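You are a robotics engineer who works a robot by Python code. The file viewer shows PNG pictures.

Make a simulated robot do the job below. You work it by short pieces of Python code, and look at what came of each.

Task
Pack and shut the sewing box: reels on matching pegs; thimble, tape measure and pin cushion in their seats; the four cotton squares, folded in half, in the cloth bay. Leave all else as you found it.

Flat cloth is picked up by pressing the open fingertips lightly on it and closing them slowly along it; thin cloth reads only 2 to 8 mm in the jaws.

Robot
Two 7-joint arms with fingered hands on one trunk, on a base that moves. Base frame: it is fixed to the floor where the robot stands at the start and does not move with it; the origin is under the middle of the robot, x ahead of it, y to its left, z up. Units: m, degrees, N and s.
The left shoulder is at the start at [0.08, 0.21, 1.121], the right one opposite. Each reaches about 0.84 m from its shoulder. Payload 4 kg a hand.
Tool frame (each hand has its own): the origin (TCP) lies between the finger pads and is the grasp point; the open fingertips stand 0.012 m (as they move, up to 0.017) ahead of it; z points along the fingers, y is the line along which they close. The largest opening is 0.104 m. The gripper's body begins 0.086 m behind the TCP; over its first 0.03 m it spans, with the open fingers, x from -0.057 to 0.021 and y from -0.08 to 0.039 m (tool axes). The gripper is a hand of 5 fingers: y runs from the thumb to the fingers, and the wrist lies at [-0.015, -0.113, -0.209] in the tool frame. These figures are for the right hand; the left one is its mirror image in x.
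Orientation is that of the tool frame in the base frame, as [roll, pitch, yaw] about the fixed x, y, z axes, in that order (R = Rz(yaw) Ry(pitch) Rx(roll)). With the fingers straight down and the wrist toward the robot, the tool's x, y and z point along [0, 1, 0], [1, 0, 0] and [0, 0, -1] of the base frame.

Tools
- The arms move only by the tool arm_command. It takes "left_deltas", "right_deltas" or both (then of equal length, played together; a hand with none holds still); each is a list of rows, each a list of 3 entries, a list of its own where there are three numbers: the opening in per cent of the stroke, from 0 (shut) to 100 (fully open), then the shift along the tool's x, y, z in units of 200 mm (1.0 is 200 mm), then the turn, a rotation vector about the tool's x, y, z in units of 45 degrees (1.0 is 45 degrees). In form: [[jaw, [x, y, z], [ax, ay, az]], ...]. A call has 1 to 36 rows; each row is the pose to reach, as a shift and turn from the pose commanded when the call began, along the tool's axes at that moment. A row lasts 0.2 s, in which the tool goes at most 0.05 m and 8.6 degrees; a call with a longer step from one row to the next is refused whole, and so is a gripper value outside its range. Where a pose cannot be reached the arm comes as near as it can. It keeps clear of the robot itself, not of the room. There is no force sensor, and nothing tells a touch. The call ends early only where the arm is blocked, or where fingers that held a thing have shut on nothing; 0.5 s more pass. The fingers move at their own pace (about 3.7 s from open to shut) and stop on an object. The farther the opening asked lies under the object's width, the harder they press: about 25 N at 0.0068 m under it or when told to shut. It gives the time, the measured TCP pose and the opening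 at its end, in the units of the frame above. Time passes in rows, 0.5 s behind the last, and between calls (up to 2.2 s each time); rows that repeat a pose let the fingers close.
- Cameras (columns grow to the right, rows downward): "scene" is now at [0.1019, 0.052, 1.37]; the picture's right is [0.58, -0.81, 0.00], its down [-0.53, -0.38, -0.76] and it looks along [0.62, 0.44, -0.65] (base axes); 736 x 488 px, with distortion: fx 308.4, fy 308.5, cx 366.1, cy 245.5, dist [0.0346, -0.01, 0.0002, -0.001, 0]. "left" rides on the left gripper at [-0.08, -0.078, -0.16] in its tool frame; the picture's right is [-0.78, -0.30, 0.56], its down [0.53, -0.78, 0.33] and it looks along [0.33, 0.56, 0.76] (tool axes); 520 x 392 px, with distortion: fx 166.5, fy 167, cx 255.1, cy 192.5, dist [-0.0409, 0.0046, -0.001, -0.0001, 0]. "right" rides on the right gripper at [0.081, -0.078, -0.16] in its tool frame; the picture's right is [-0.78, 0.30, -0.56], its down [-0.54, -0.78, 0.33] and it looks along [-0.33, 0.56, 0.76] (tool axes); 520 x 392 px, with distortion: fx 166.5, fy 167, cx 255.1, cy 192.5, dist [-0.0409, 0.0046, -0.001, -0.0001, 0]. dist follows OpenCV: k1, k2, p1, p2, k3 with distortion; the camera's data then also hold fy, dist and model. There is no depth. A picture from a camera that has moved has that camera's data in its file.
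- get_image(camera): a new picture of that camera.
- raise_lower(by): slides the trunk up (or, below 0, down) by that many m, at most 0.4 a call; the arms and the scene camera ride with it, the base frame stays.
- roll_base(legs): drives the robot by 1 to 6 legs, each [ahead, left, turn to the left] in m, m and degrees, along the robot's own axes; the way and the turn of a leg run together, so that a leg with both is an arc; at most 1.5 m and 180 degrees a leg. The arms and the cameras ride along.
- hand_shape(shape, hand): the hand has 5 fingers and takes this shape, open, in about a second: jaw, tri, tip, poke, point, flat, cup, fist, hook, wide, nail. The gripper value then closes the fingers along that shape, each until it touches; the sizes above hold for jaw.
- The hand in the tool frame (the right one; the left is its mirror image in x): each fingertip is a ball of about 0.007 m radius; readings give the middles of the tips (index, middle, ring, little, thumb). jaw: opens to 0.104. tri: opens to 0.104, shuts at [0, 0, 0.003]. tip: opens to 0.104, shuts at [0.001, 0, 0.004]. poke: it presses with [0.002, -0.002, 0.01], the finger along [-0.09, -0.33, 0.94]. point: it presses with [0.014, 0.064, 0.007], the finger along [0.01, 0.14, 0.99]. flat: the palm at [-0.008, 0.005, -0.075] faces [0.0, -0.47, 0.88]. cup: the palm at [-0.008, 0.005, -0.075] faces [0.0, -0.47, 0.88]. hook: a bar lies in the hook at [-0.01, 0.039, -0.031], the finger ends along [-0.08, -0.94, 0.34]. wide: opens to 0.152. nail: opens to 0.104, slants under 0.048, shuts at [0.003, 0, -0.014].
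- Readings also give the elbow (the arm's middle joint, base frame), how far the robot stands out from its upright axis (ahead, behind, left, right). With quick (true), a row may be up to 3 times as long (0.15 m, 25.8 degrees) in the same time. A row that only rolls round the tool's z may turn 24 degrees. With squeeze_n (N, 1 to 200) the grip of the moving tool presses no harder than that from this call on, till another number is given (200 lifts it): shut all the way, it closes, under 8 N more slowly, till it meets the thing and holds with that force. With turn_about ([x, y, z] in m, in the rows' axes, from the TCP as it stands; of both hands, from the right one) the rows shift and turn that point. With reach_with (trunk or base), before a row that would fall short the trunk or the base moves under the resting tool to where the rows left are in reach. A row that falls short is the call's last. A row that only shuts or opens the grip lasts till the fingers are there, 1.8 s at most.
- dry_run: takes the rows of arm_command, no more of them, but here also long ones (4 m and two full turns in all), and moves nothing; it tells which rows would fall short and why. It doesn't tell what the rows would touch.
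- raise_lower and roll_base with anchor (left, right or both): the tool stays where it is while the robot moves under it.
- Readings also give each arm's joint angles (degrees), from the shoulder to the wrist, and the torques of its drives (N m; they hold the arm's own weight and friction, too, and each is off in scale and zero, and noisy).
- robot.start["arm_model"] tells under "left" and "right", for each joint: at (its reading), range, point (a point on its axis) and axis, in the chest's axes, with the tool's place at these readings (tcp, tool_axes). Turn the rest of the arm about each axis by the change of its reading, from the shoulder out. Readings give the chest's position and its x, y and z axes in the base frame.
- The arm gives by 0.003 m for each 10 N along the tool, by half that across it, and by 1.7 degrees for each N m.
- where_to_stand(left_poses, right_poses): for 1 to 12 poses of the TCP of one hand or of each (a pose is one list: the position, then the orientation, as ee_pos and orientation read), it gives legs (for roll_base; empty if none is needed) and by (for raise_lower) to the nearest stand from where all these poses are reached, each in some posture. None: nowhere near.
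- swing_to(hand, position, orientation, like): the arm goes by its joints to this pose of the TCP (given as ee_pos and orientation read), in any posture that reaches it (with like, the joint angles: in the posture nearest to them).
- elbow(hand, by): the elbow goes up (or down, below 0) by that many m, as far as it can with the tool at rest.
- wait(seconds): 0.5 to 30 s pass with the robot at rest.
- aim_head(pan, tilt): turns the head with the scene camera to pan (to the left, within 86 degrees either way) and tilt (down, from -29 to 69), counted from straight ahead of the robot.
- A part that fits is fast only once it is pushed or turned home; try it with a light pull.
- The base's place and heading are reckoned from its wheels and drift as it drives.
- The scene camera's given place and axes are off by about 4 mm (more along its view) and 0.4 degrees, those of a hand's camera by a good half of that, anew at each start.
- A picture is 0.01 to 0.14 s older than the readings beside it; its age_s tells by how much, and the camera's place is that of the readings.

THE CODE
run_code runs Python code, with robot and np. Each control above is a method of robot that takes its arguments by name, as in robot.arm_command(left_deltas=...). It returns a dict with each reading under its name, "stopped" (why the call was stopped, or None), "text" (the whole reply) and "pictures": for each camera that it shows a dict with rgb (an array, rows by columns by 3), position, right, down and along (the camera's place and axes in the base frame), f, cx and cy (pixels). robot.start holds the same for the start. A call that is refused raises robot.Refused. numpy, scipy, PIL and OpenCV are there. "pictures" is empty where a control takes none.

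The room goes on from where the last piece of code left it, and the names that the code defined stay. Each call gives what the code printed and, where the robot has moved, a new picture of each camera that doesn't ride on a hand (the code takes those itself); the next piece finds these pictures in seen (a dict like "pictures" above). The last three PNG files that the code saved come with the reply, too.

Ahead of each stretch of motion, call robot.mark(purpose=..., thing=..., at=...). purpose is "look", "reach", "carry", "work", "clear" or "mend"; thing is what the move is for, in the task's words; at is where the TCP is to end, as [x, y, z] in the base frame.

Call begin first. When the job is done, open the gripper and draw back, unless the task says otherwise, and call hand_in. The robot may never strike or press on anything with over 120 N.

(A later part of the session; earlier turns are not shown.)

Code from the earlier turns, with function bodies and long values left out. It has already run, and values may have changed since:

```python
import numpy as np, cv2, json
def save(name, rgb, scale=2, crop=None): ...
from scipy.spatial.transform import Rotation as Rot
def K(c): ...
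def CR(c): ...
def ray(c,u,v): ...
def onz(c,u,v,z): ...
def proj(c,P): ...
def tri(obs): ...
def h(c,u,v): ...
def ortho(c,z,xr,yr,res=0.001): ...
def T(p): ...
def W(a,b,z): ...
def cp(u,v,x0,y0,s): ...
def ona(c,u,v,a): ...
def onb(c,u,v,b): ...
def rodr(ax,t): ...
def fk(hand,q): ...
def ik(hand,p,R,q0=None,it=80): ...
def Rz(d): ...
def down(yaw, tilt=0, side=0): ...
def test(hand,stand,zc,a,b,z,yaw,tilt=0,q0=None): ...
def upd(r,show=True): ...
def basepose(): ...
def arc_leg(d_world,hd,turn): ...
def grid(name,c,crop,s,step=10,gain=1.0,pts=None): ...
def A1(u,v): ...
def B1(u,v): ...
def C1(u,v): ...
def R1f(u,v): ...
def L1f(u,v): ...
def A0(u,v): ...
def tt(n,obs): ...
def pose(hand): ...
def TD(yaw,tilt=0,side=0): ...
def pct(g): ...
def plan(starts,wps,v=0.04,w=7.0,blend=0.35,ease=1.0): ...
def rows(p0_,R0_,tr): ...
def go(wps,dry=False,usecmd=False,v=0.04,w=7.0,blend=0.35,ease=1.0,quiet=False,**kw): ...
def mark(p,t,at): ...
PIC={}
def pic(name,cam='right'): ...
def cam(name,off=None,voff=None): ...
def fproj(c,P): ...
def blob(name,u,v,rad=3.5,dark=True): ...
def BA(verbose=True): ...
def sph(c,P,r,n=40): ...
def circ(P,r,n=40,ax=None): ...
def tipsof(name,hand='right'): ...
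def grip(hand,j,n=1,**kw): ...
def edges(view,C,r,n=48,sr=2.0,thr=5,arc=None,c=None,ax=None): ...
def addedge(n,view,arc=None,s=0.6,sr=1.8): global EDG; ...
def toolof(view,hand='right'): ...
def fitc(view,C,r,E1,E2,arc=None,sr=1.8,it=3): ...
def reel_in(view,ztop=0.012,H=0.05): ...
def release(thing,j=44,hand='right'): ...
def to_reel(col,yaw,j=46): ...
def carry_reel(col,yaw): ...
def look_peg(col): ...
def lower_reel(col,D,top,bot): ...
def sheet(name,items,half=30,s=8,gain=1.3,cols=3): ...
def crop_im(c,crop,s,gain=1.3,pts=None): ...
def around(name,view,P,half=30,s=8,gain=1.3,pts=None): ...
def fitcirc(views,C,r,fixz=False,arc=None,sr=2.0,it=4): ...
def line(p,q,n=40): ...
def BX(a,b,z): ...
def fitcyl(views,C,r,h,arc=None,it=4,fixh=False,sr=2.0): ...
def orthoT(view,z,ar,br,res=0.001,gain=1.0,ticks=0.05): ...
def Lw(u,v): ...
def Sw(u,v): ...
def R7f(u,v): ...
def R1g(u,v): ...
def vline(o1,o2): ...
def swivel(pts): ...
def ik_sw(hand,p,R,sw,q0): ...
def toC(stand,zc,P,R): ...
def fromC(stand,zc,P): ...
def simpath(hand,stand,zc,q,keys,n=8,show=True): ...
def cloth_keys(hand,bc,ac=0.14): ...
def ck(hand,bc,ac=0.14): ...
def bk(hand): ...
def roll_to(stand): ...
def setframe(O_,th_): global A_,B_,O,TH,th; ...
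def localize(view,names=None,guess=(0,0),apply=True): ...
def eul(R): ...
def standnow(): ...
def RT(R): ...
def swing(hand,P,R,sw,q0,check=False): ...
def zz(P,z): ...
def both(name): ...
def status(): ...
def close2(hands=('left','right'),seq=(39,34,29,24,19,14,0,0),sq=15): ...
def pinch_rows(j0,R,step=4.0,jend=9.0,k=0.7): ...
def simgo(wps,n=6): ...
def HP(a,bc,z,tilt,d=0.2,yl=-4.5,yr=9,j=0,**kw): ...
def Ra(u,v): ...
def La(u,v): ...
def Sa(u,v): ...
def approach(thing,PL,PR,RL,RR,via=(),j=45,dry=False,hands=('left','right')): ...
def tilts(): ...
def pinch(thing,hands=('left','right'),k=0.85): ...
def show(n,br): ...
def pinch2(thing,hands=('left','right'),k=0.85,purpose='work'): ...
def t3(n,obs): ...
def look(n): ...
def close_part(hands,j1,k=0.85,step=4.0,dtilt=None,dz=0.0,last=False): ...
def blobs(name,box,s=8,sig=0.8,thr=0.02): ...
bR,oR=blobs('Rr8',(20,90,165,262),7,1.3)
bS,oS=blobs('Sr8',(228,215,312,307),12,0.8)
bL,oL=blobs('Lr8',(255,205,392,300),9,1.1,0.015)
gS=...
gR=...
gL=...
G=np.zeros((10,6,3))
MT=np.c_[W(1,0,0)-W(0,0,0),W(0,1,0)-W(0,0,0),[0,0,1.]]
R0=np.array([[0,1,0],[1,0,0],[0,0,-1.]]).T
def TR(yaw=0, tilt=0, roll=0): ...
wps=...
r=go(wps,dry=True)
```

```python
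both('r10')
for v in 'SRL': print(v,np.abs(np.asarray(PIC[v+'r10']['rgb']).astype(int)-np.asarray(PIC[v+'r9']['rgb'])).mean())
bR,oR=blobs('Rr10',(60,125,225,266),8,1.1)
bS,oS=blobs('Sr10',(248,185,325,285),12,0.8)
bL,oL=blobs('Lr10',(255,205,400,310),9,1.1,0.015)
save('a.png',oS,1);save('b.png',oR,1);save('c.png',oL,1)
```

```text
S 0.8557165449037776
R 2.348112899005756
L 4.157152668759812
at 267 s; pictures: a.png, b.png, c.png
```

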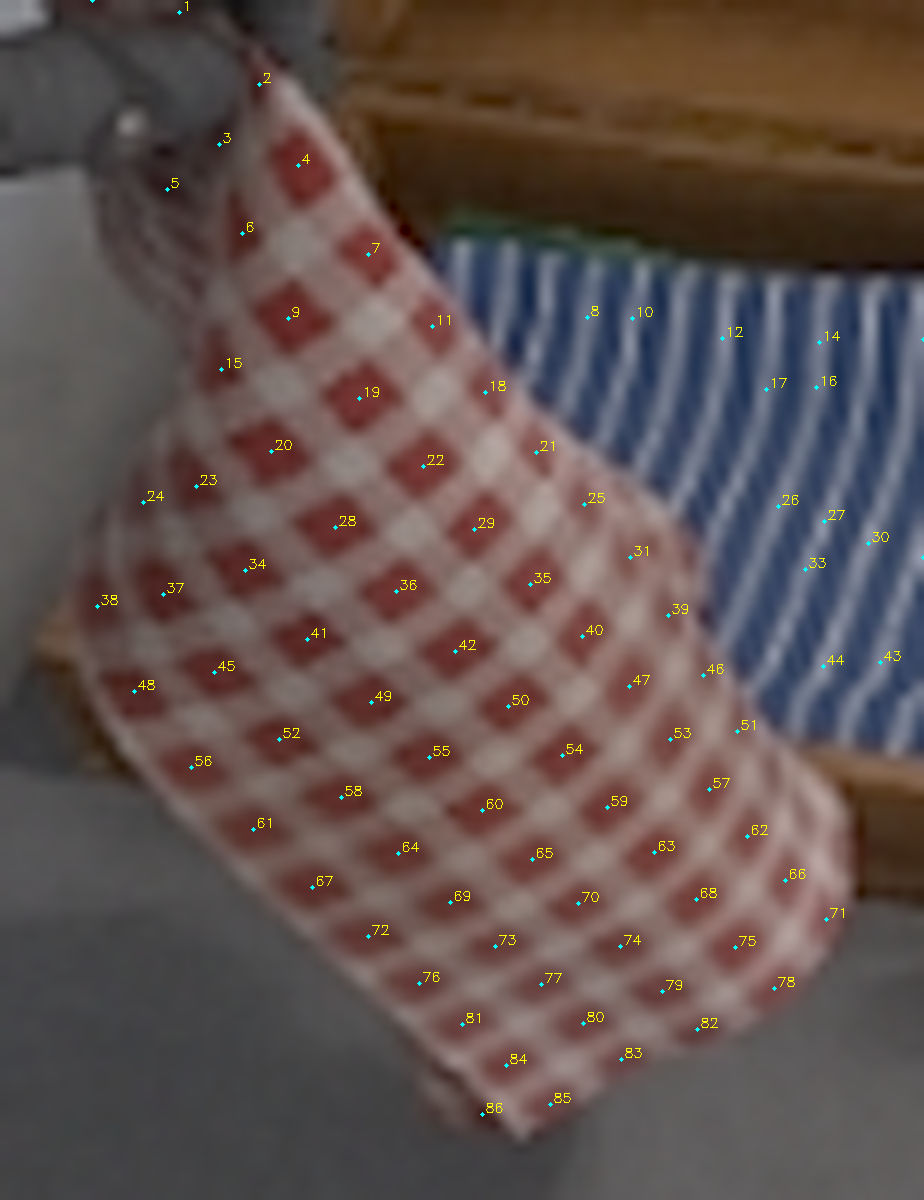

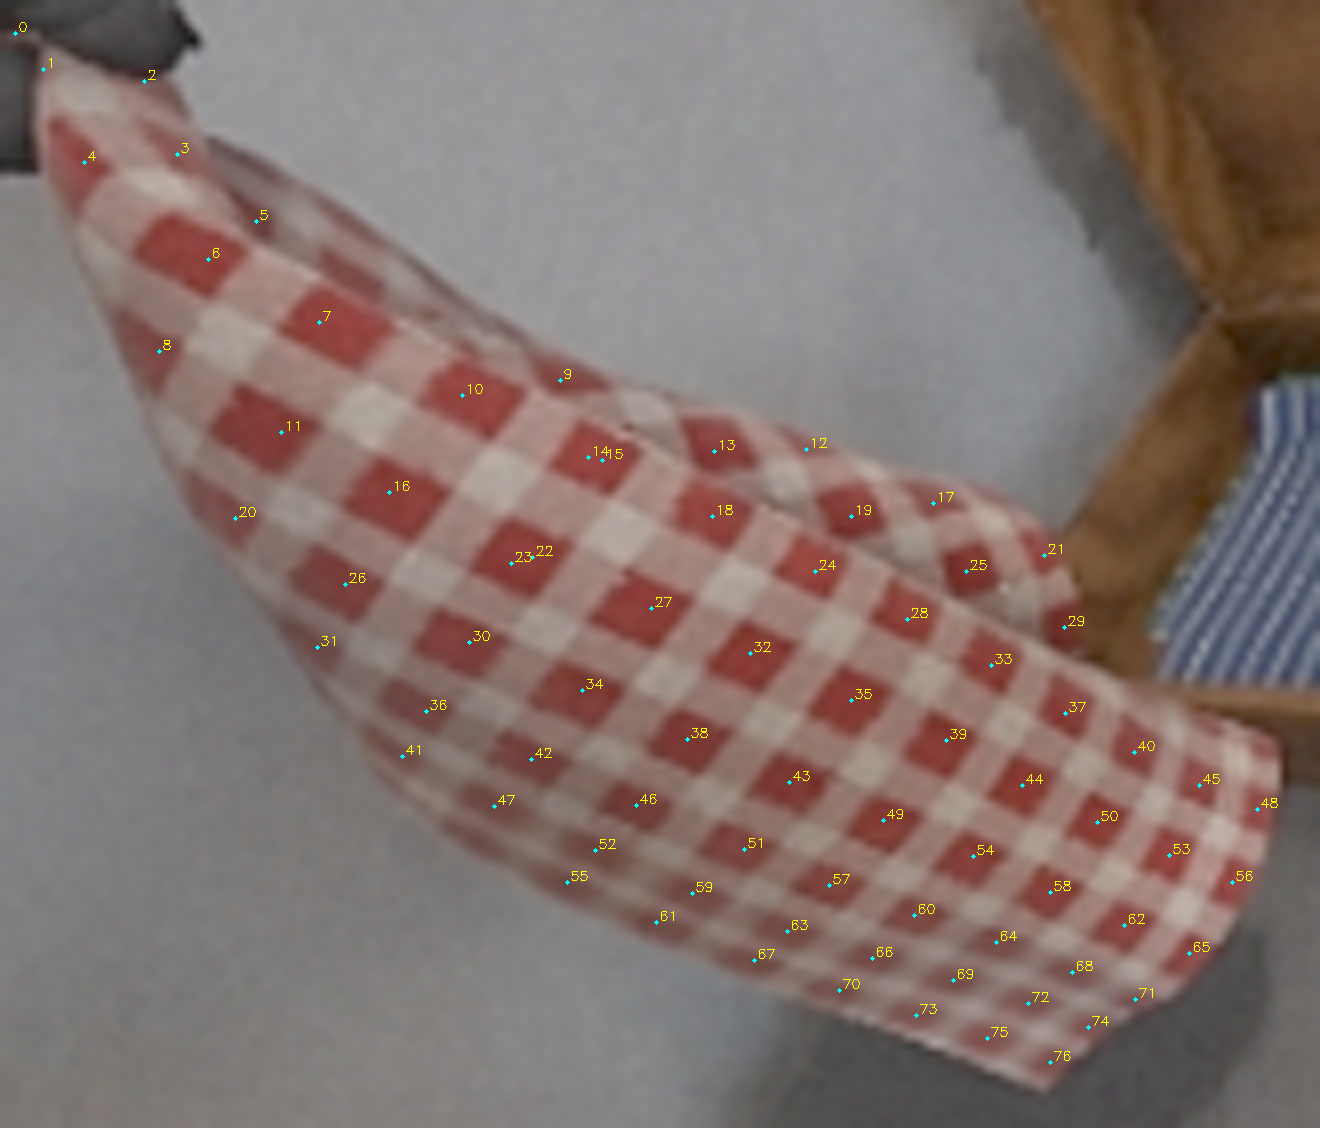

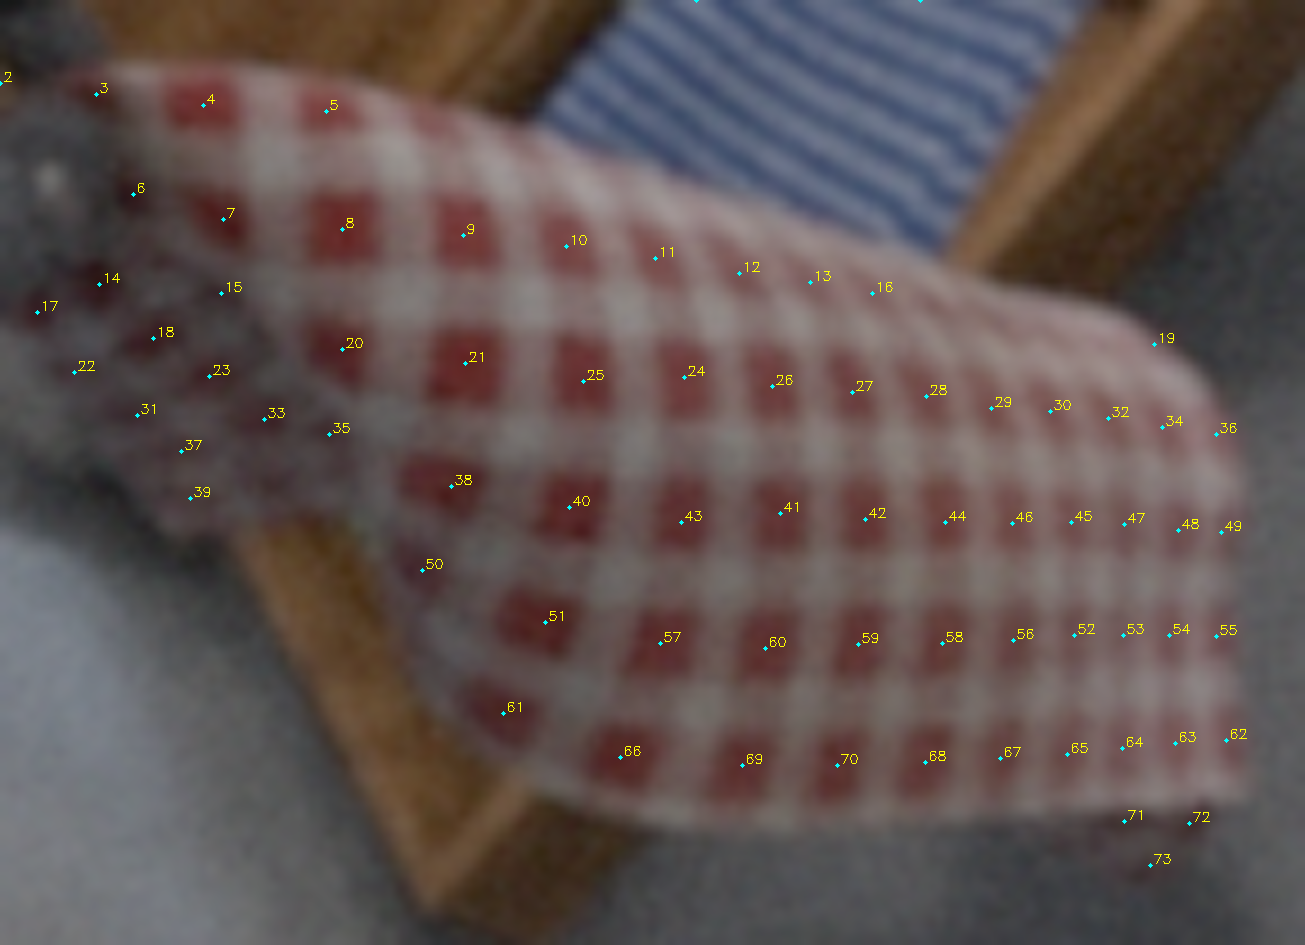

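```python
N=None
gS=[[85,83,82,78,71,N],[84,80,79,75,66,N],[81,77,74,68,62,N],[76,73,70,63,57,51],[72,69,65,59,53,46],[67,64,60,54,47,39],[61,58,55,50,40,31],[56,52,49,42,35,25]]
gR=[[76,74,71,65,56,48],[75,72,68,62,53,45],[73,69,64,58,50,40],[70,66,60,54,44,37],[67,63,57,49,39,33],[61,59,51,43,35,28],[55,52,46,38,32,24],[N,47,42,34,27,18]]
gL=[[62,55,49,36,19,N],[63,54,48,34,N,N],[64,53,47,32,N,N],[65,52,45,30,N,N],[67,56,46,29,N,N],[68,58,44,28,16,N],[70,59,42,27,13,N],[69,60,41,26,12,N]]
for j in range(8):
    s=''
    for i in range(6):
        ob=[(cam(v+'r10'),*b_[g[j][i]]) for v,b_,g in(('S',bS,gS),('R',bR,gR),('L',bL,gL)) if g[j][i] is not None]
        if len(ob)<2: s+='   -   ';continue
        p,e=tri(ob);s+='(%.3f %.3f %.3f|%d) '%(*T(p),max(e)*1000)
    print(j,s)
t3('far corner',[('Sr10',*bS[86]),('Lr10',*bL[73])])
t3('far lobe',[('Sr10',306,232),('Rr10',*bR[21])])
```

```text
0 (0.179 0.917 0.840|1) (0.186 0.905 0.847|1) (0.192 0.892 0.852|1) (0.201 0.879 0.856|1) (0.214 0.873 0.860|1)    -   
1 (0.178 0.922 0.854|1) (0.185 0.909 0.860|1) (0.190 0.895 0.865|1) (0.199 0.884 0.870|1) (0.214 0.879 0.872|0)    -   
2 (0.176 0.926 0.868|1) (0.182 0.913 0.875|1) (0.188 0.900 0.881|1) (0.198 0.888 0.885|1) (0.212 0.883 0.887|0)    -   
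3 (0.174 0.931 0.883|1) (0.179 0.917 0.890|1) (0.186 0.904 0.896|1) (0.196 0.893 0.900|1) (0.210 0.887 0.903|0) (0.224 0.886 0.902|0) 
4 (0.172 0.935 0.898|1) (0.177 0.921 0.905|1) (0.184 0.908 0.910|1) (0.194 0.898 0.915|1) (0.209 0.891 0.917|0) (0.223 0.890 0.918|0) 
5 (0.170 0.940 0.915|1) (0.175 0.926 0.920|1) (0.183 0.914 0.924|1) (0.192 0.902 0.930|1) (0.206 0.894 0.934|1) (0.222 0.893 0.935|0) 
6 (0.170 0.947 0.929|1) (0.174 0.932 0.935|1) (0.181 0.919 0.940|1) (0.190 0.907 0.945|1) (0.203 0.898 0.949|1) (0.219 0.896 0.951|0) 
7 (0.165 0.950 0.951|1) (0.174 0.939 0.949|1) (0.180 0.924 0.955|1) (0.189 0.912 0.960|1) (0.201 0.903 0.963|1) (0.217 0.900 0.966|0) 
far corner [0.1898 0.9426 0.8099] [0.003, 0.003]
far lobe [0.249  0.8982 0.9155] [0.0011, 0.0011]
at 267 s; pictures: none, as the robot has not moved
```

```python
RG=TR(48,0,62)
print((MT.T@RG).round(2))
wps=[dict(right=(W(0.265,0.815,0.897),TR(24,0,61),80)),dict(right=(W(0.283,0.865,0.895),RG,85))]
simgo(wps+[dict(right=(W(0.24,0.905,0.865),RG,85))])
r=go(wps,dry=True)
if 'every row' in r['text']:
    mark('mend','red cotton square',W(0.24,0.905,0.865))
    go(wps,v=0.02,usecmd=True)
    both('r11')
    save('a.png',crop_im(PIC['Sr11'],(200,130,420,330),5,1.3),1)
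    save('b.png',np.hstack([crop_im(PIC['Rr11'],(0,0,360,392),2.2,1.5),crop_im(PIC['Lr11'],(160,0,520,392),2.2,1.5)]),1)
```

```text
[[-0.35  0.67 -0.66]
 [ 0.31  0.74  0.59]
 [ 0.88  0.   -0.47]]
   r [0.265 0.815 0.897] q [ 30.  53. -84.  75. 102. -29.  17.] e 0.0002 elb [0.06 0.36 1.  ] wr [0.24 0.6  0.99] sw -61 minz 0.92 maxb 0.36
   r [0.283 0.865 0.895] q [  0.  62. -64.  30. 125. -62. -20.] e 0.0001 elb [0.11 0.48 1.03] wr [0.35 0.65 0.98] sw -57 minz 0.99 maxb 0.48
   r [0.24  0.905 0.865] q [ -2.  57. -65.  36. 123. -54. -19.] e 0.0001 elb [0.09 0.49 1.01] wr [0.31 0.69 0.95] sw -56 minz 1.01 maxb 0.49
8 rows; every row is in reach
right fingertips at the last pose, as now bent (base frame): [[0.405, 1.058, 0.899], [0.412, 1.054, 0.884], [0.423, 1.05, 0.87], [0.438, 1.041, 0.864], [0.374, 0.981, 0.894]]
right 8 rows; at [0.2834 0.8645 0.8955] err mm [ 0.4 -0.5  0.5] deg [-0.2  0.2 -0.1] gap 0.0886 elbow [0.11 0.48 1.03] chest z 1.1791
at 270 s; pictures: scene, a.png, b.png
```

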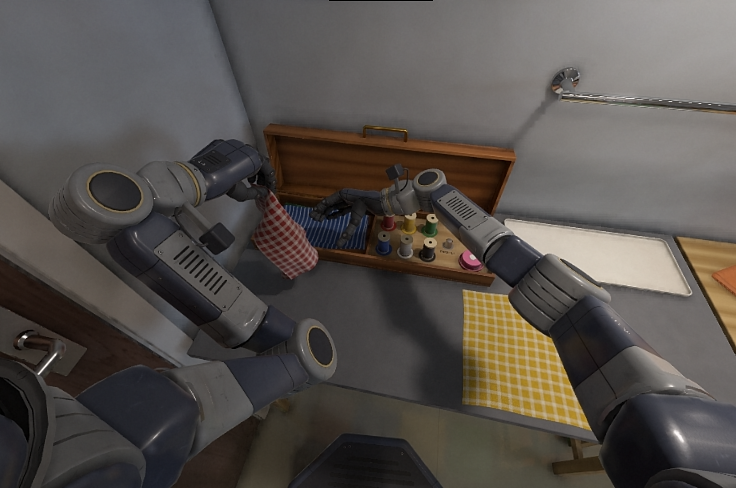

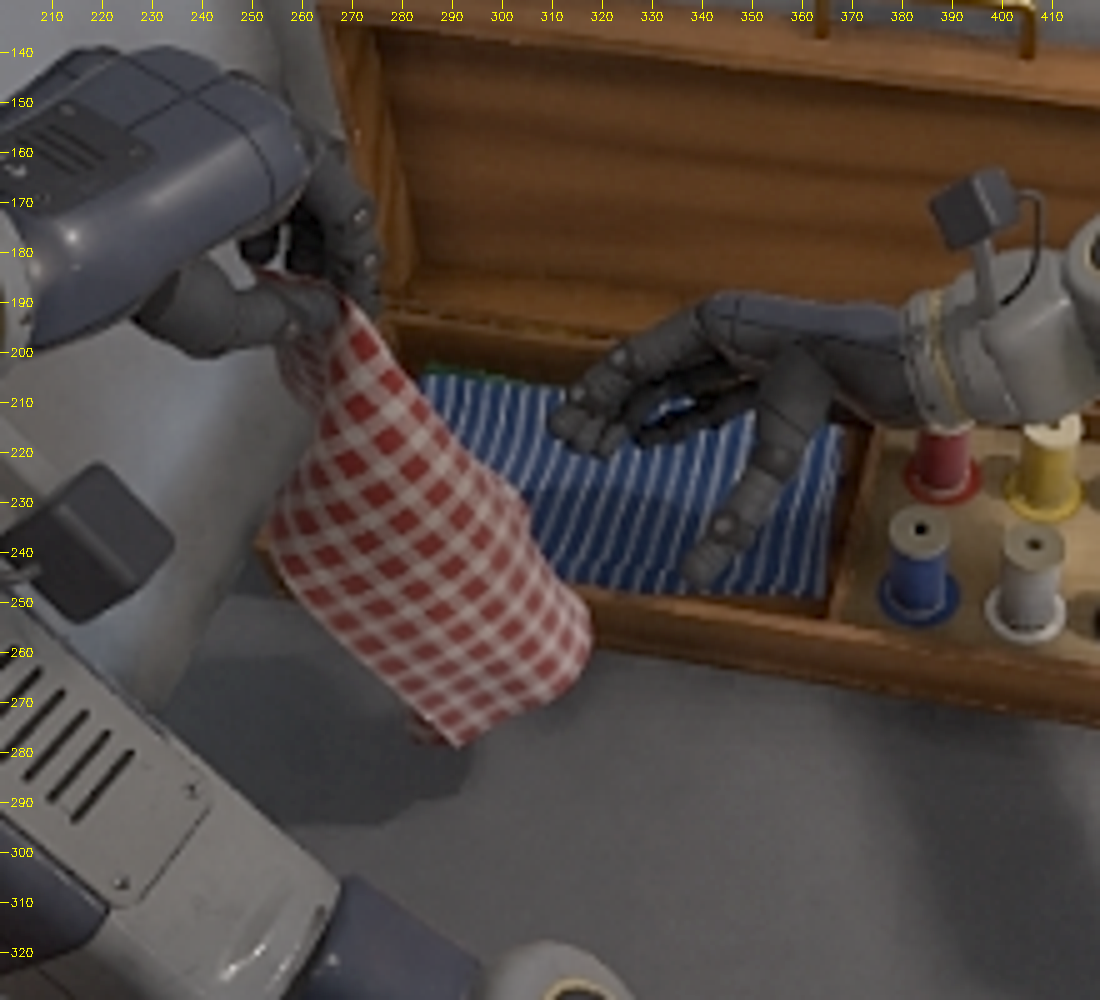

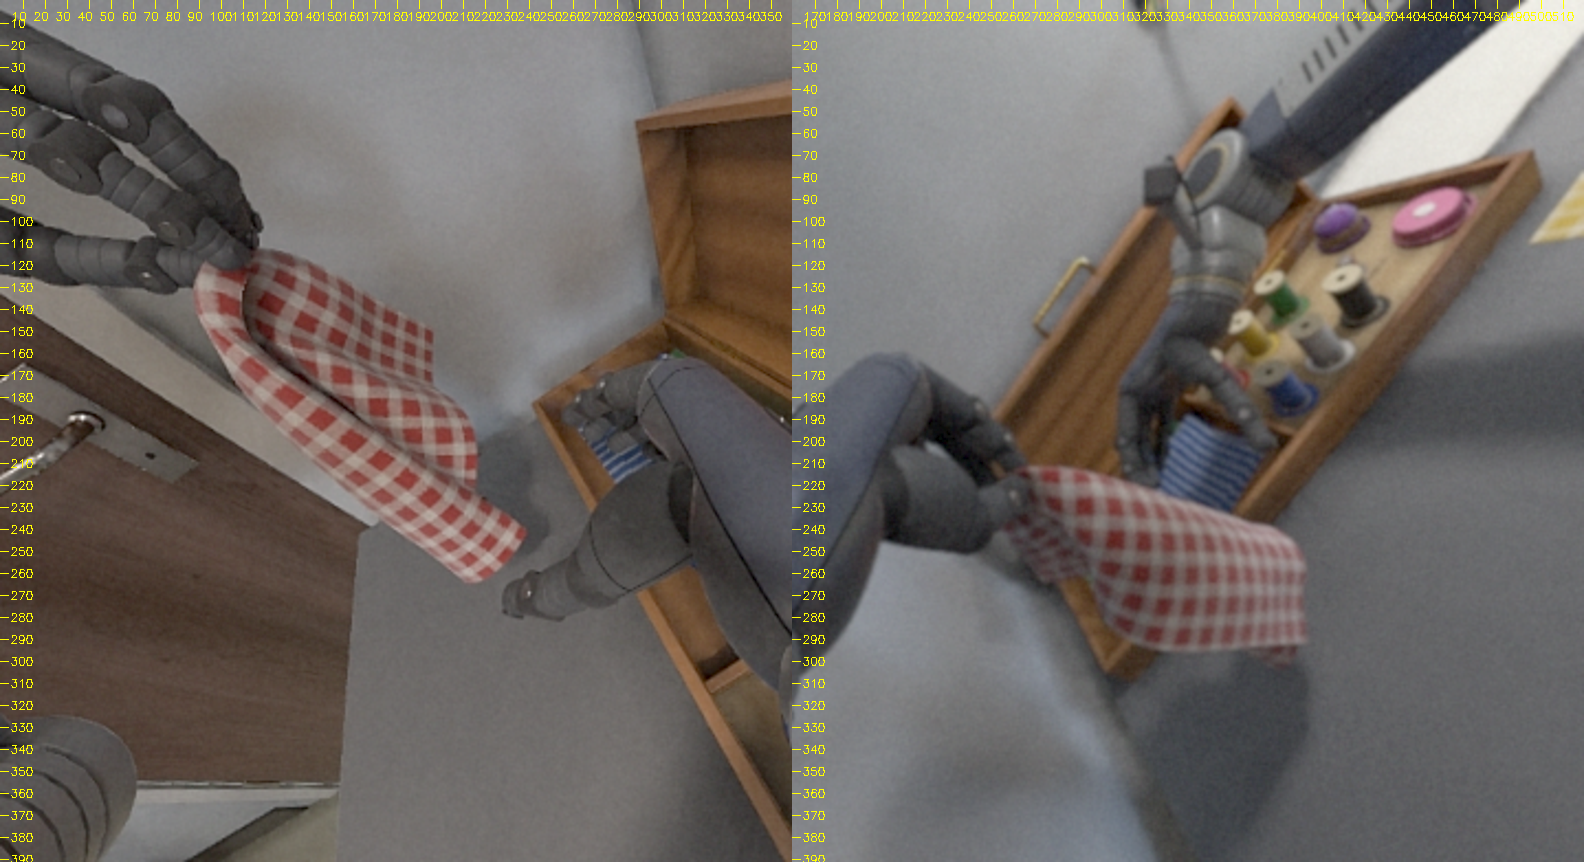

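```python
bR2,oR2=blobs('Rr11',(85,108,245,270),7,1.1)
# overlay the known points
G={}
for j in range(8):
    for i in range(6):
        ob=[(cam(v+'r10'),*b_[g[j][i]]) for v,b_,g in(('S',bS,gS),('R',bR,gR),('L',bL,gL)) if g[j][i] is not None]
        if len(ob)>=2: G[j,i]=tri(ob)[0]
for (j,i),p in G.items():
    if i>=3:
        u,v=fproj(cam('Rr11'),p[None])[0];x=int((u-85+0.5)*7);y=int((v-108+0.5)*7)
        cv2.circle(oR2,(x,y),4,(0,255,0),1);cv2.putText(oR2,'%d,%d'%(j,i),(x-25,y+14),0,0.4,(0,255,0),1)
save('a.png',oR2,1)
```

```text
at 270 s; pictures: a.png
```

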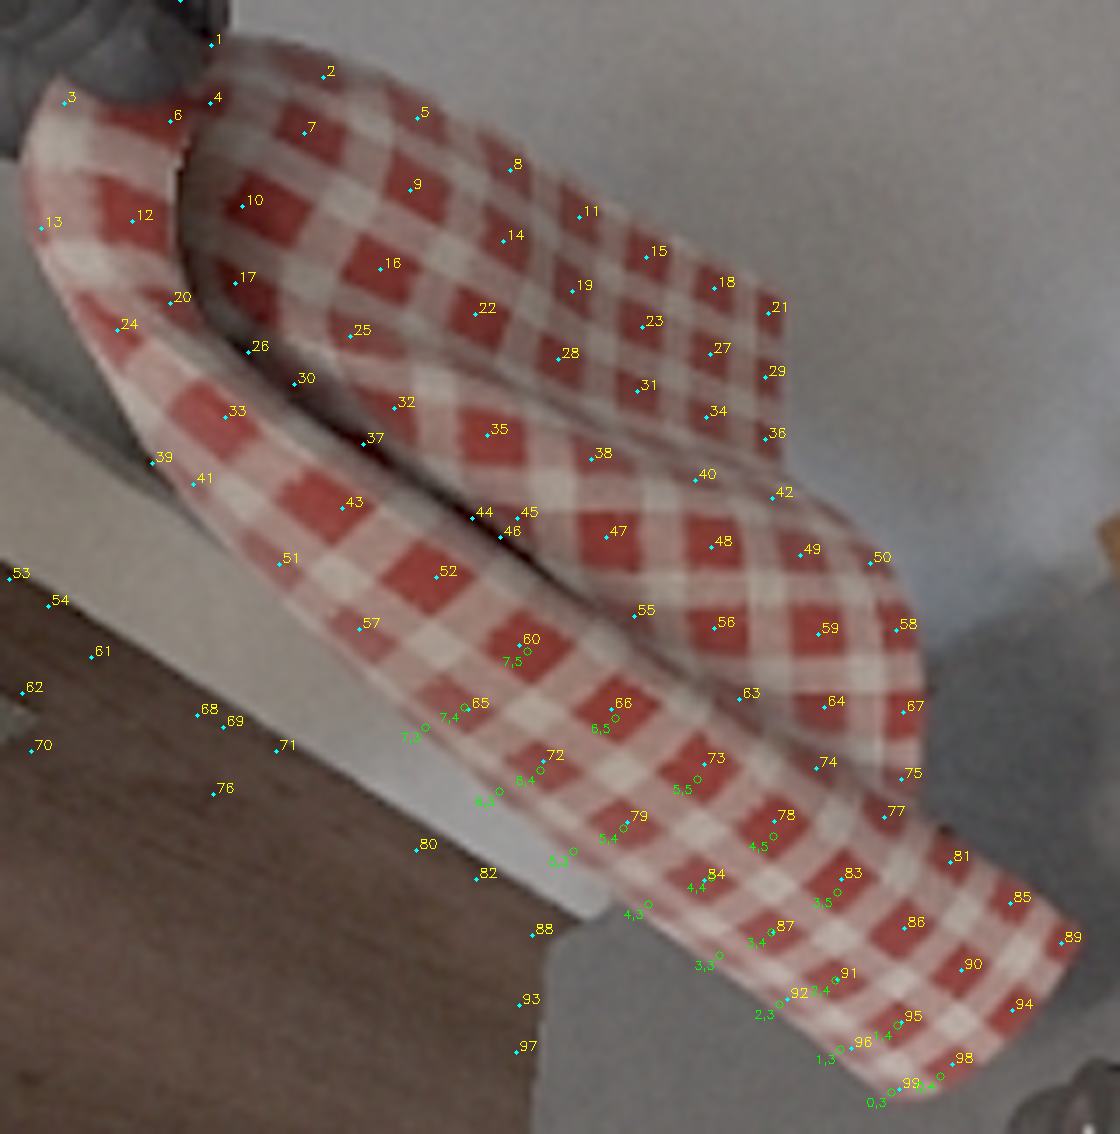

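```python
g2={(0,3):99,(1,3):96,(2,3):92,(0,4):98,(1,4):95,(2,4):91,(3,4):87,(0,5):94,(1,5):90,(2,5):86,(3,5):83,(4,5):78,(5,5):73}
H={}
for (j,i),k in g2.items():
    ob=[(cam('Rr10'),*bR[gR[j][i]]),(cam('Rr11'),*bR2[k])]
    if gS[j][i] is not None: ob.append((cam('Sr10'),*bS[gS[j][i]]))
    p,e=tri(ob);H[j,i]=p;print((j,i),T(p),e)
for j,k in((0,89),(1,85),(2,81),(3,77)):
    o,d=ray(cam('Rr11'),*bR2[k]);q=H[j,5]-o;t0=q@d;h2=0.0156**2-(q@q-t0**2)
    p=o+d*(t0+np.sqrt(max(h2,0)));H[j,6]=p;print((j,6),T(p),np.sqrt(abs(h2))*np.sign(h2))
pr,Rr=pose('right')
allp=dict(G);allp.update(H)
for j in (0,1,2,3,5): print(j,[((allp[j,i]-pr)@Rr).round(3).tolist() for i in range(7) if (j,i) in allp])
```

```text
(0, 3) [0.2017 0.8799 0.8548] [0.0005, 0.0004, 0.0006]
(1, 3) [0.2005 0.8847 0.8681] [0.0006, 0.0008, 0.0007]
(2, 3) [0.1988 0.889  0.8843] [0.0006, 0.0002, 0.0006]
(0, 4) [0.2158 0.8743 0.8584] [0.0007, 0.0004, 0.0005]
(1, 4) [0.2141 0.8795 0.8715] [0.0007, 0.0002, 0.0006]
(2, 4) [0.2118 0.8833 0.8871] [0.0005, 0.0001, 0.0004]
(3, 4) [0.21   0.8872 0.9023] [0.0003, 0.0002, 0.0004]
(0, 5) [0.231  0.8774 0.858 ] [0.0005, 0.0005]
(1, 5) [0.2287 0.882  0.8708] [0.0006, 0.0006]
(2, 5) [0.2267 0.8854 0.8858] [0.0004, 0.0004]
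(3, 5) [0.2248 0.8876 0.9019] [0.0001, 0.0012, 0.0012]
(4, 5) [0.2239 0.8908 0.9182] [0.0003, 0.0016, 0.0013]
(5, 5) [0.2225 0.8939 0.9342] [0.0006, 0.0013, 0.001]
(0, 6) [0.2451 0.8845 0.859 ] -0.0022860873578314043
(1, 6) [0.2418 0.8905 0.8705] 0.002084527503589316
(2, 6) [0.2376 0.8963 0.8833] 0.00583755996866814
(3, 6) [0.2344 0.8996 0.8994] 0.0071206058983386234
0 [[0.004, -0.031, 0.126], [0.003, -0.035, 0.111], [0.002, -0.041, 0.096], [-0.003, -0.044, 0.082], [-0.006, -0.038, 0.067], [-0.011, -0.026, 0.059], [-0.013, -0.011, 0.054]]
1 [[0.018, -0.029, 0.123], [0.017, -0.033, 0.108], [0.015, -0.04, 0.093], [0.011, -0.041, 0.079], [0.007, -0.035, 0.065], [0.003, -0.024, 0.058], [0.0, -0.009, 0.054]]
2 [[0.033, -0.026, 0.12], [0.032, -0.032, 0.105], [0.031, -0.038, 0.09], [0.027, -0.039, 0.075], [0.023, -0.034, 0.062], [0.018, -0.023, 0.054], [0.015, -0.007, 0.055]]
3 [[0.048, -0.025, 0.117], [0.048, -0.031, 0.102], [0.047, -0.036, 0.087], [0.043, -0.037, 0.072], [0.039, -0.032, 0.058], [0.033, -0.022, 0.049], [0.031, -0.007, 0.051]]
5 [[0.08, -0.02, 0.11], [0.079, -0.027, 0.096], [0.075, -0.031, 0.082], [0.074, -0.034, 0.066], [0.07, -0.03, 0.051], [0.065, -0.019, 0.039]]
at 270 s; pictures: none, as the robot has not moved
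```

```python
for a_,b_ in((21,50),(29,58),(29,67),(25,59),(25,64),(17,49)):
    p,e=tri([(cam('Rr10'),*bR[a_]),(cam('Rr11'),*bR2[b_])]);print(a_,b_,T(p),((p-pr)@Rr).round(3),e)
PG=pr+Rr@np.array([0.015,-0.017,0.069]);RG2=TR(55,0,62)
wps=[dict(right=(pr+Rr@np.array([0.008,-0.015,0.03]),TR(52,0,62),76)),dict(right=(PG,RG2,68))]
print(T(PG));simgo(wps)
r=go(wps,dry=True)
```

```text
21 50 [0.2578 0.9192 0.9189] [0.047 0.023 0.038] [0.0135, 0.0135]
29 58 [0.2515 0.9243 0.9012] [0.035 0.023 0.054] [0.0124, 0.0124]
29 67 [0.2466 0.9117 0.9014] [0.033 0.01  0.049] [0.0054, 0.0054]
25 59 [0.2442 0.9169 0.9232] [0.054 0.013 0.044] [0.0055, 0.0055]
25 64 [0.2402 0.905  0.9238] [0.053 0.001 0.039] [0.0001, 0.0001]
17 49 [0.2511 0.9197 0.9361] [0.064 0.019 0.035] [0.0064, 0.0064]
[0.2216 0.8976 0.8765]
   r [0.251 0.874 0.889] q [  1.  59. -64.  35. 123. -63. -19.] e 0.0002 elb [0.1  0.48 1.02] wr [0.33 0.67 0.97] sw -56 minz 1.02 maxb 0.48
   r [0.222 0.898 0.877] q [ -2.  58. -64.  36. 123. -61. -20.] e 0.0001 elb [0.1  0.49 1.01] wr [0.31 0.69 0.96] sw -56 minz 1.01 maxb 0.49
3 rows; every row is in reach
right fingertips at the last pose, as now bent (base frame): [[0.335, 1.081, 0.879], [0.343, 1.079, 0.863], [0.353, 1.076, 0.85], [0.373, 1.068, 0.845], [0.307, 0.982, 0.874]]
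at 270 s; pictures: scene
```

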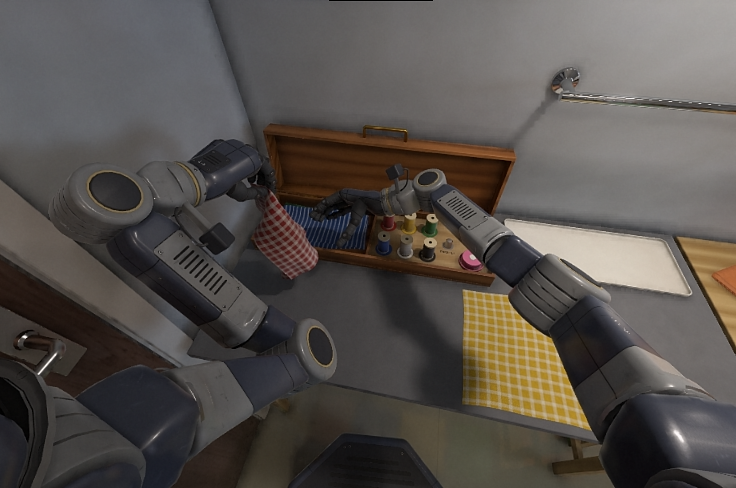

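```python
for a_ in (13,19,25,29,12,17,21):
    res=[]
    for b_ in (47,48,49,50,55,56,59,58,63,64,67,74,75):
        p,e=tri([(cam('Rr10'),*bR[a_]),(cam('Rr11'),*bR2[b_])])
        if e[0]<0.0012: res.append((b_,T(p).round(3).tolist(),((p-pr)@Rr).round(3).tolist(),e[0]))
    print(a_,res)
```

```text
13 [(47, [0.232, 0.917, 0.967], [0.097, 0.004, 0.032], 0.0004)]
19 [(49, [0.247, 0.936, 0.934], [0.069, 0.029, 0.049], 0.001), (56, [0.236, 0.91, 0.946], [0.075, 0.002, 0.035], 0.0008)]
25 [(64, [0.24, 0.905, 0.924], [0.053, 0.001, 0.039], 0.0001)]
29 [(75, [0.242, 0.899, 0.904], [0.033, -0.002, 0.044], 0.0007)]
12 [(48, [0.243, 0.917, 0.955], [0.083, 0.012, 0.03], 0.0002), (55, [0.234, 0.897, 0.963], [0.087, -0.009, 0.021], 0.0001)]
17 [(59, [0.248, 0.909, 0.934], [0.061, 0.009, 0.032], 0.0001), (63, [0.238, 0.89, 0.945], [0.067, -0.012, 0.022], 0.0002)]
21 [(67, [0.251, 0.901, 0.915], [0.04, 0.005, 0.034], 0.0008)]
at 270 s; pictures: none, as the robot has not moved
```

```python
RG2=TR(55,0,62)
wps=[dict(left=(W(0.232,0.932,1.05),TR(-42,27,12),0),right=(W(0.272,0.848,0.894),RG2,72))]
simgo(wps)
r=go(wps,dry=True)
if 'every row' in r['text']:
    go(wps,v=0.01,w=3.5,usecmd=True)
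    status()
    both('r12')
    bR3,oR3=blobs('Rr12',(85,108,265,280),6,1.1)
    bS3,oS3=blobs('Sr12',(255,185,335,290),10,0.8)
    save('a.png',oS3,1);save('b.png',oR3,1)
    save('c.png',crop_im(PIC['Lr12'],(240,150,440,330),5,1.5),1)
```

```text
l [0.232 0.932 1.05 ] q [  -0.   41.   33.  110.   43. -112.  -56.] e 0.0002 elb [-0.01  0.9   0.94] wr [0.08 1.05 1.18] sw -21 minz 0.94 maxb 0.9
   r [0.272 0.848 0.894] q [ -2.  64. -62.  24. 125. -72. -25.] e 0.0002 elb [0.11 0.49 1.04] wr [0.36 0.64 0.98] sw -57 minz 1.03 maxb 0.49
5 rows; every row is in reach
left fingertips at the last pose, as now bent (base frame): [[0.333, 1.056, 1.05], [0.338, 1.073, 1.053], [0.341, 1.09, 1.058], [0.342, 1.101, 1.072], [0.324, 1.066, 1.048]]
right fingertips at the last pose, as now bent (base frame): [[0.398, 1.049, 0.896], [0.406, 1.046, 0.881], [0.416, 1.044, 0.868], [0.436, 1.036, 0.862], [0.37, 0.95, 0.892]]
left 8 rows; at [0.2324 0.9326 1.0493] err mm [ 0.4  0.6 -0.7] deg [ 0.2 -0.1 -0.2] gap 0.0047 elbow [0.   0.88 0.95] chest z 1.1807
right 8 rows; at [0.2733 0.8479 0.8936] err mm [ 1.3 -0.1 -0.4] deg [ 0.1  0.2 -0.3] gap 0.0767 elbow [0.11 0.49 1.04] chest z 1.1807
left tcp [0.2324 0.9326 1.0493] cmd z 1.05 gap 0.0047 tips(tool) [[-0.0064, 0.0111, 0.004], [0.0114, 0.0075, 0.002], [-0.0019, -0.0013, 0.0007]] tip z [1.0494 1.0532 1.0477] tau [-0.39, 9.86, -0.84, 3.08, 0.75, 0.95, 0.04]
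right tcp [0.2733 0.8479 0.8936] cmd z 0.894 gap 0.0767 tips(tool) [[0.0059, 0.0439, 0.0039], [-0.0111, 0.0434, 0.0042], [0.0, -0.0448, 0.0035]] tip z [0.8971 0.882  0.8918] tau [0.03, 12.19, 2.3, 5.04, 1.15, -0.11, -0.02]
at 273 s; pictures: scene, a.png, b.png, c.png
```

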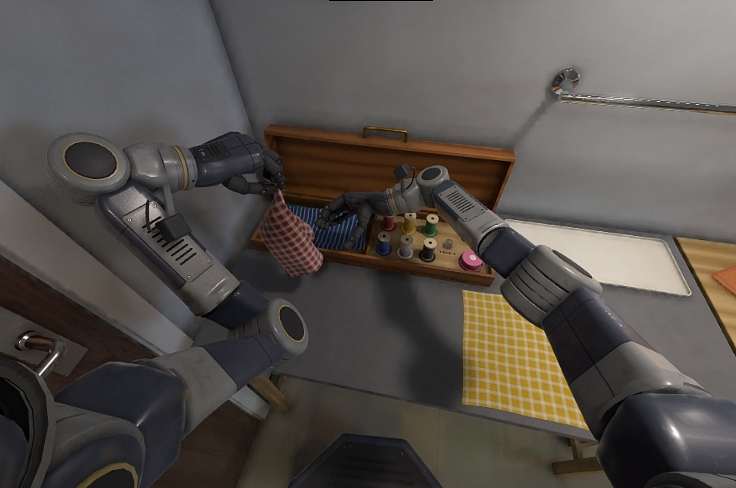

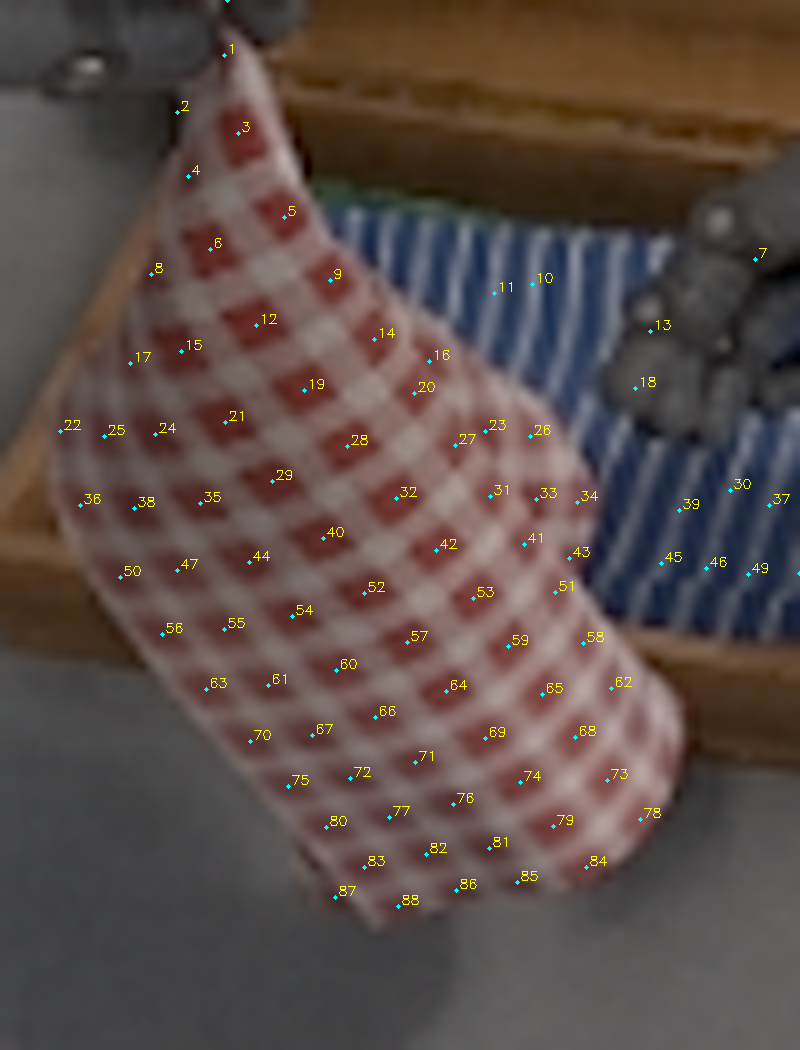

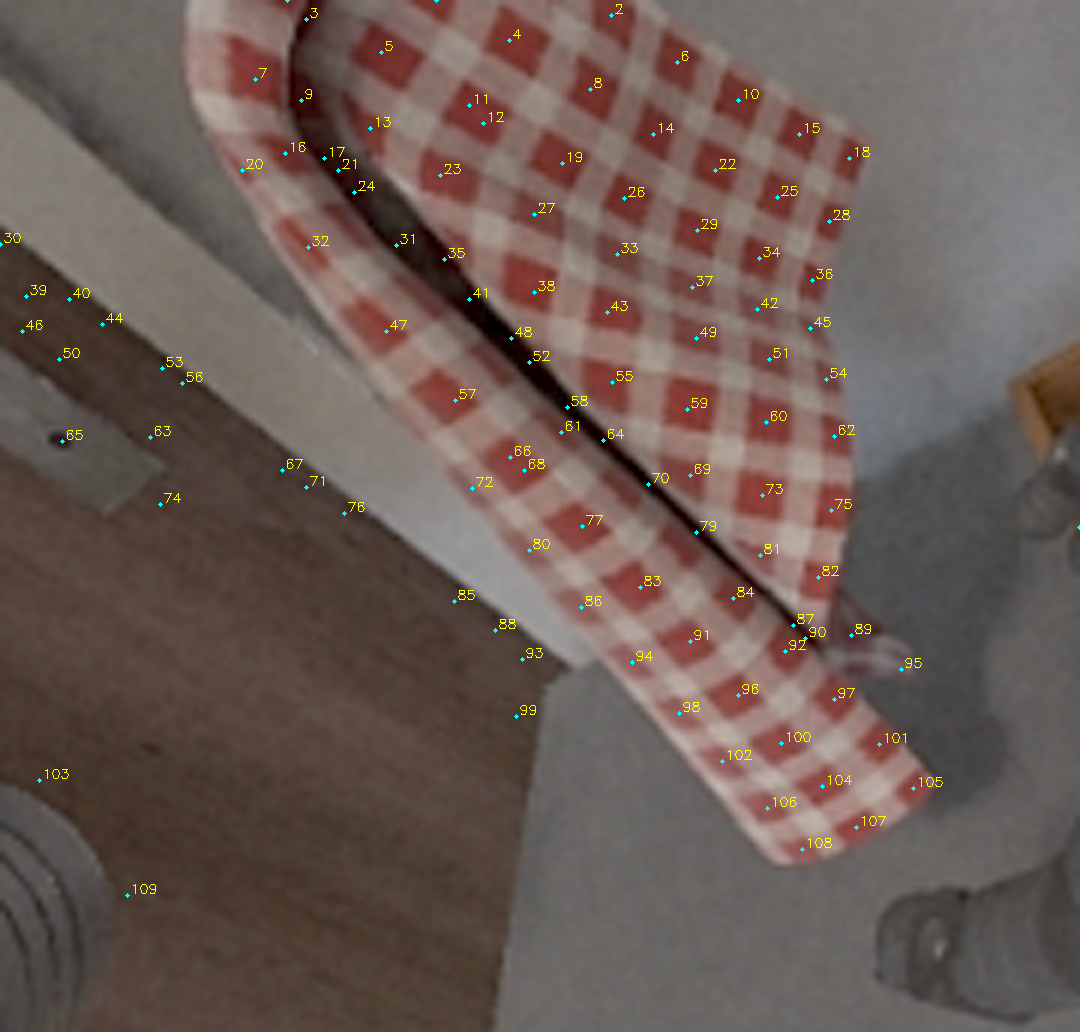

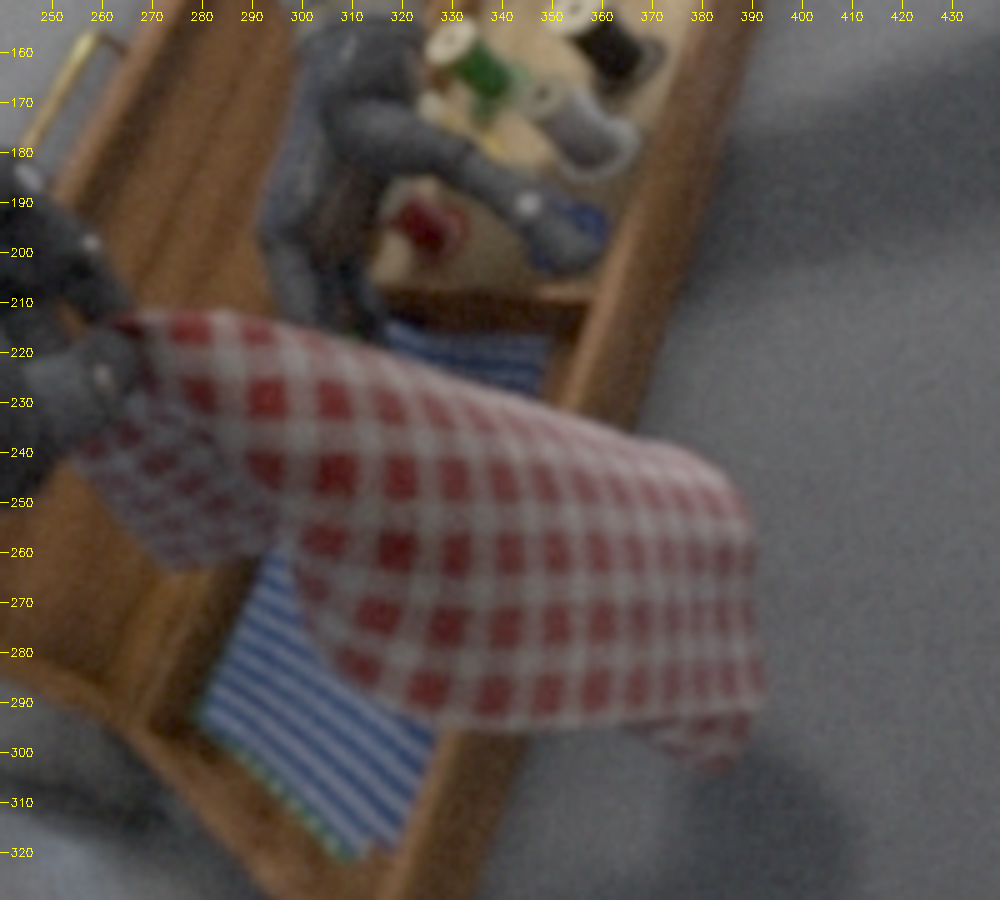

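```python
pr,Rr=pose('right')
H={}
for key,ks,kr in(((0,4),78,108),((1,4),73,106),((2,4),68,102),((3,4),65,98),((4,4),59,94),((2,5),62,100),((3,5),58,96)):
    p,e=tri([(cam('Sr12'),*bS3[ks]),(cam('Rr12'),*bR3[kr])]);H[key]=p;print(key,T(p),((p-pr)@Rr).round(3),e)
for nm,ks,kr in(('lobe',34,75),('lobe',43,82),('lobe',33,73)):
    p,e=tri([(cam('Sr12'),*bS3[ks]),(cam('Rr12'),*bR3[kr])]);print(nm,T(p),((p-pr)@Rr).round(3),e)
# rigid prediction from the earlier measurement
Rz=Rot.from_euler('z',-22,degrees=True).as_matrix();pl,_=pose('left');pl0=W(0.2201,0.9438,1.0503)
for key,kr in(((0,4),108),((1,4),106),((0,5),107),((1,5),104),((2,5),100),((0,6),105),((1,6),101),((2,6),97),((3,6),92)):
    q=pl+Rz@(allp[key]-pl0);o,d=ray(cam('Rr12'),*bR3[kr]);q2=o+d*((q-o)@d)
    print(key,((q-pr)@Rr).round(3),((q2-pr)@Rr).round(3),T(q2))
```

```text
(0, 4) [0.2042 0.8656 0.8591] [ 0.001 -0.025  0.075] [0.0005, 0.0005]
(1, 4) [0.204  0.8708 0.8724] [ 0.014 -0.021  0.072] [0.0008, 0.0008]
(2, 4) [0.2032 0.8755 0.8881] [ 0.029 -0.017  0.067] [0.0007, 0.0007]
(3, 4) [0.2028 0.8803 0.9027] [ 0.044 -0.014  0.063] [0.0006, 0.0006]
(4, 4) [0.2025 0.8848 0.918 ] [ 0.059 -0.01   0.059] [0.0008, 0.0008]
(2, 5) [0.218  0.8725 0.8868] [ 0.022 -0.011  0.056] [0.0002, 0.0002]
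(3, 5) [0.2178 0.8764 0.902 ] [ 0.036 -0.008  0.051] [0.0002, 0.0002]
lobe [0.2513 0.8898 0.9152] [0.039 0.022 0.027] [0.0072, 0.0072]
lobe [0.2412 0.8888 0.9047] [0.033 0.015 0.039] [0.0044, 0.0044]
lobe [0.2414 0.8935 0.9256] [0.053 0.019 0.031] [0.0061, 0.0061]
(0, 4) [ 0.001 -0.023  0.079] [-0.001 -0.025  0.079] [0.2022 0.8675 0.8559]
(1, 4) [ 0.014 -0.018  0.076] [ 0.012 -0.02   0.076] [0.2018 0.8727 0.869 ]
(0, 5) [-0.006 -0.016  0.067] [-0.007 -0.017  0.067] [0.2175 0.8658 0.8562]
(1, 5) [ 0.007 -0.012  0.064] [ 0.006 -0.013  0.064] [0.2169 0.8709 0.869 ]
(2, 5) [ 0.021 -0.009  0.059] [ 0.021 -0.01   0.06 ] [0.2162 0.8749 0.884 ]
(0, 6) [-0.011 -0.006  0.056] [-0.012 -0.006  0.055] [0.2342 0.8676 0.8571]
(1, 6) [ 0.001 -0.001  0.055] [ 0.001 -0.001  0.054] [0.2329 0.8744 0.8688]
(2, 6) [0.015 0.004 0.053] [0.015 0.003 0.054] [0.2299 0.8812 0.8821]
(3, 6) [0.031 0.006 0.049] [0.032 0.005 0.05 ] [0.228  0.8856 0.8983]
at 273 s; pictures: none, as the robot has not moved
```

```python
PG=pr+Rr@np.array([0.007,-0.005,0.063]);print(T(PG))
wps=[dict(right=(pr+Rr@np.array([0.002,-0.003,0.035]),RG2,68)),dict(right=(PG,RG2,60))]
mark('mend','red cotton square',PG)
go(wps,v=0.012,usecmd=True)
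both('r13')
save('a.png',crop_im(PIC['Sr13'],(250,180,380,300),8,1.3),1)
save('b.png',crop_im(PIC['Rr13'],(130,120,330,300),5,1.5),1)
save('c.png',crop_im(PIC['Lr13'],(280,170,440,320),6,1.5),1)
```

```text
[0.222  0.8775 0.8704]
right 7 rows; at [0.2228 0.8768 0.8703] err mm [ 0.8 -0.7 -0.1] deg [ 0.2  0.1 -0.2] gap 0.0648 elbow [0.09 0.47 1.01] chest z 1.1798
at 275 s; pictures: scene, a.png, b.png, c.png
```

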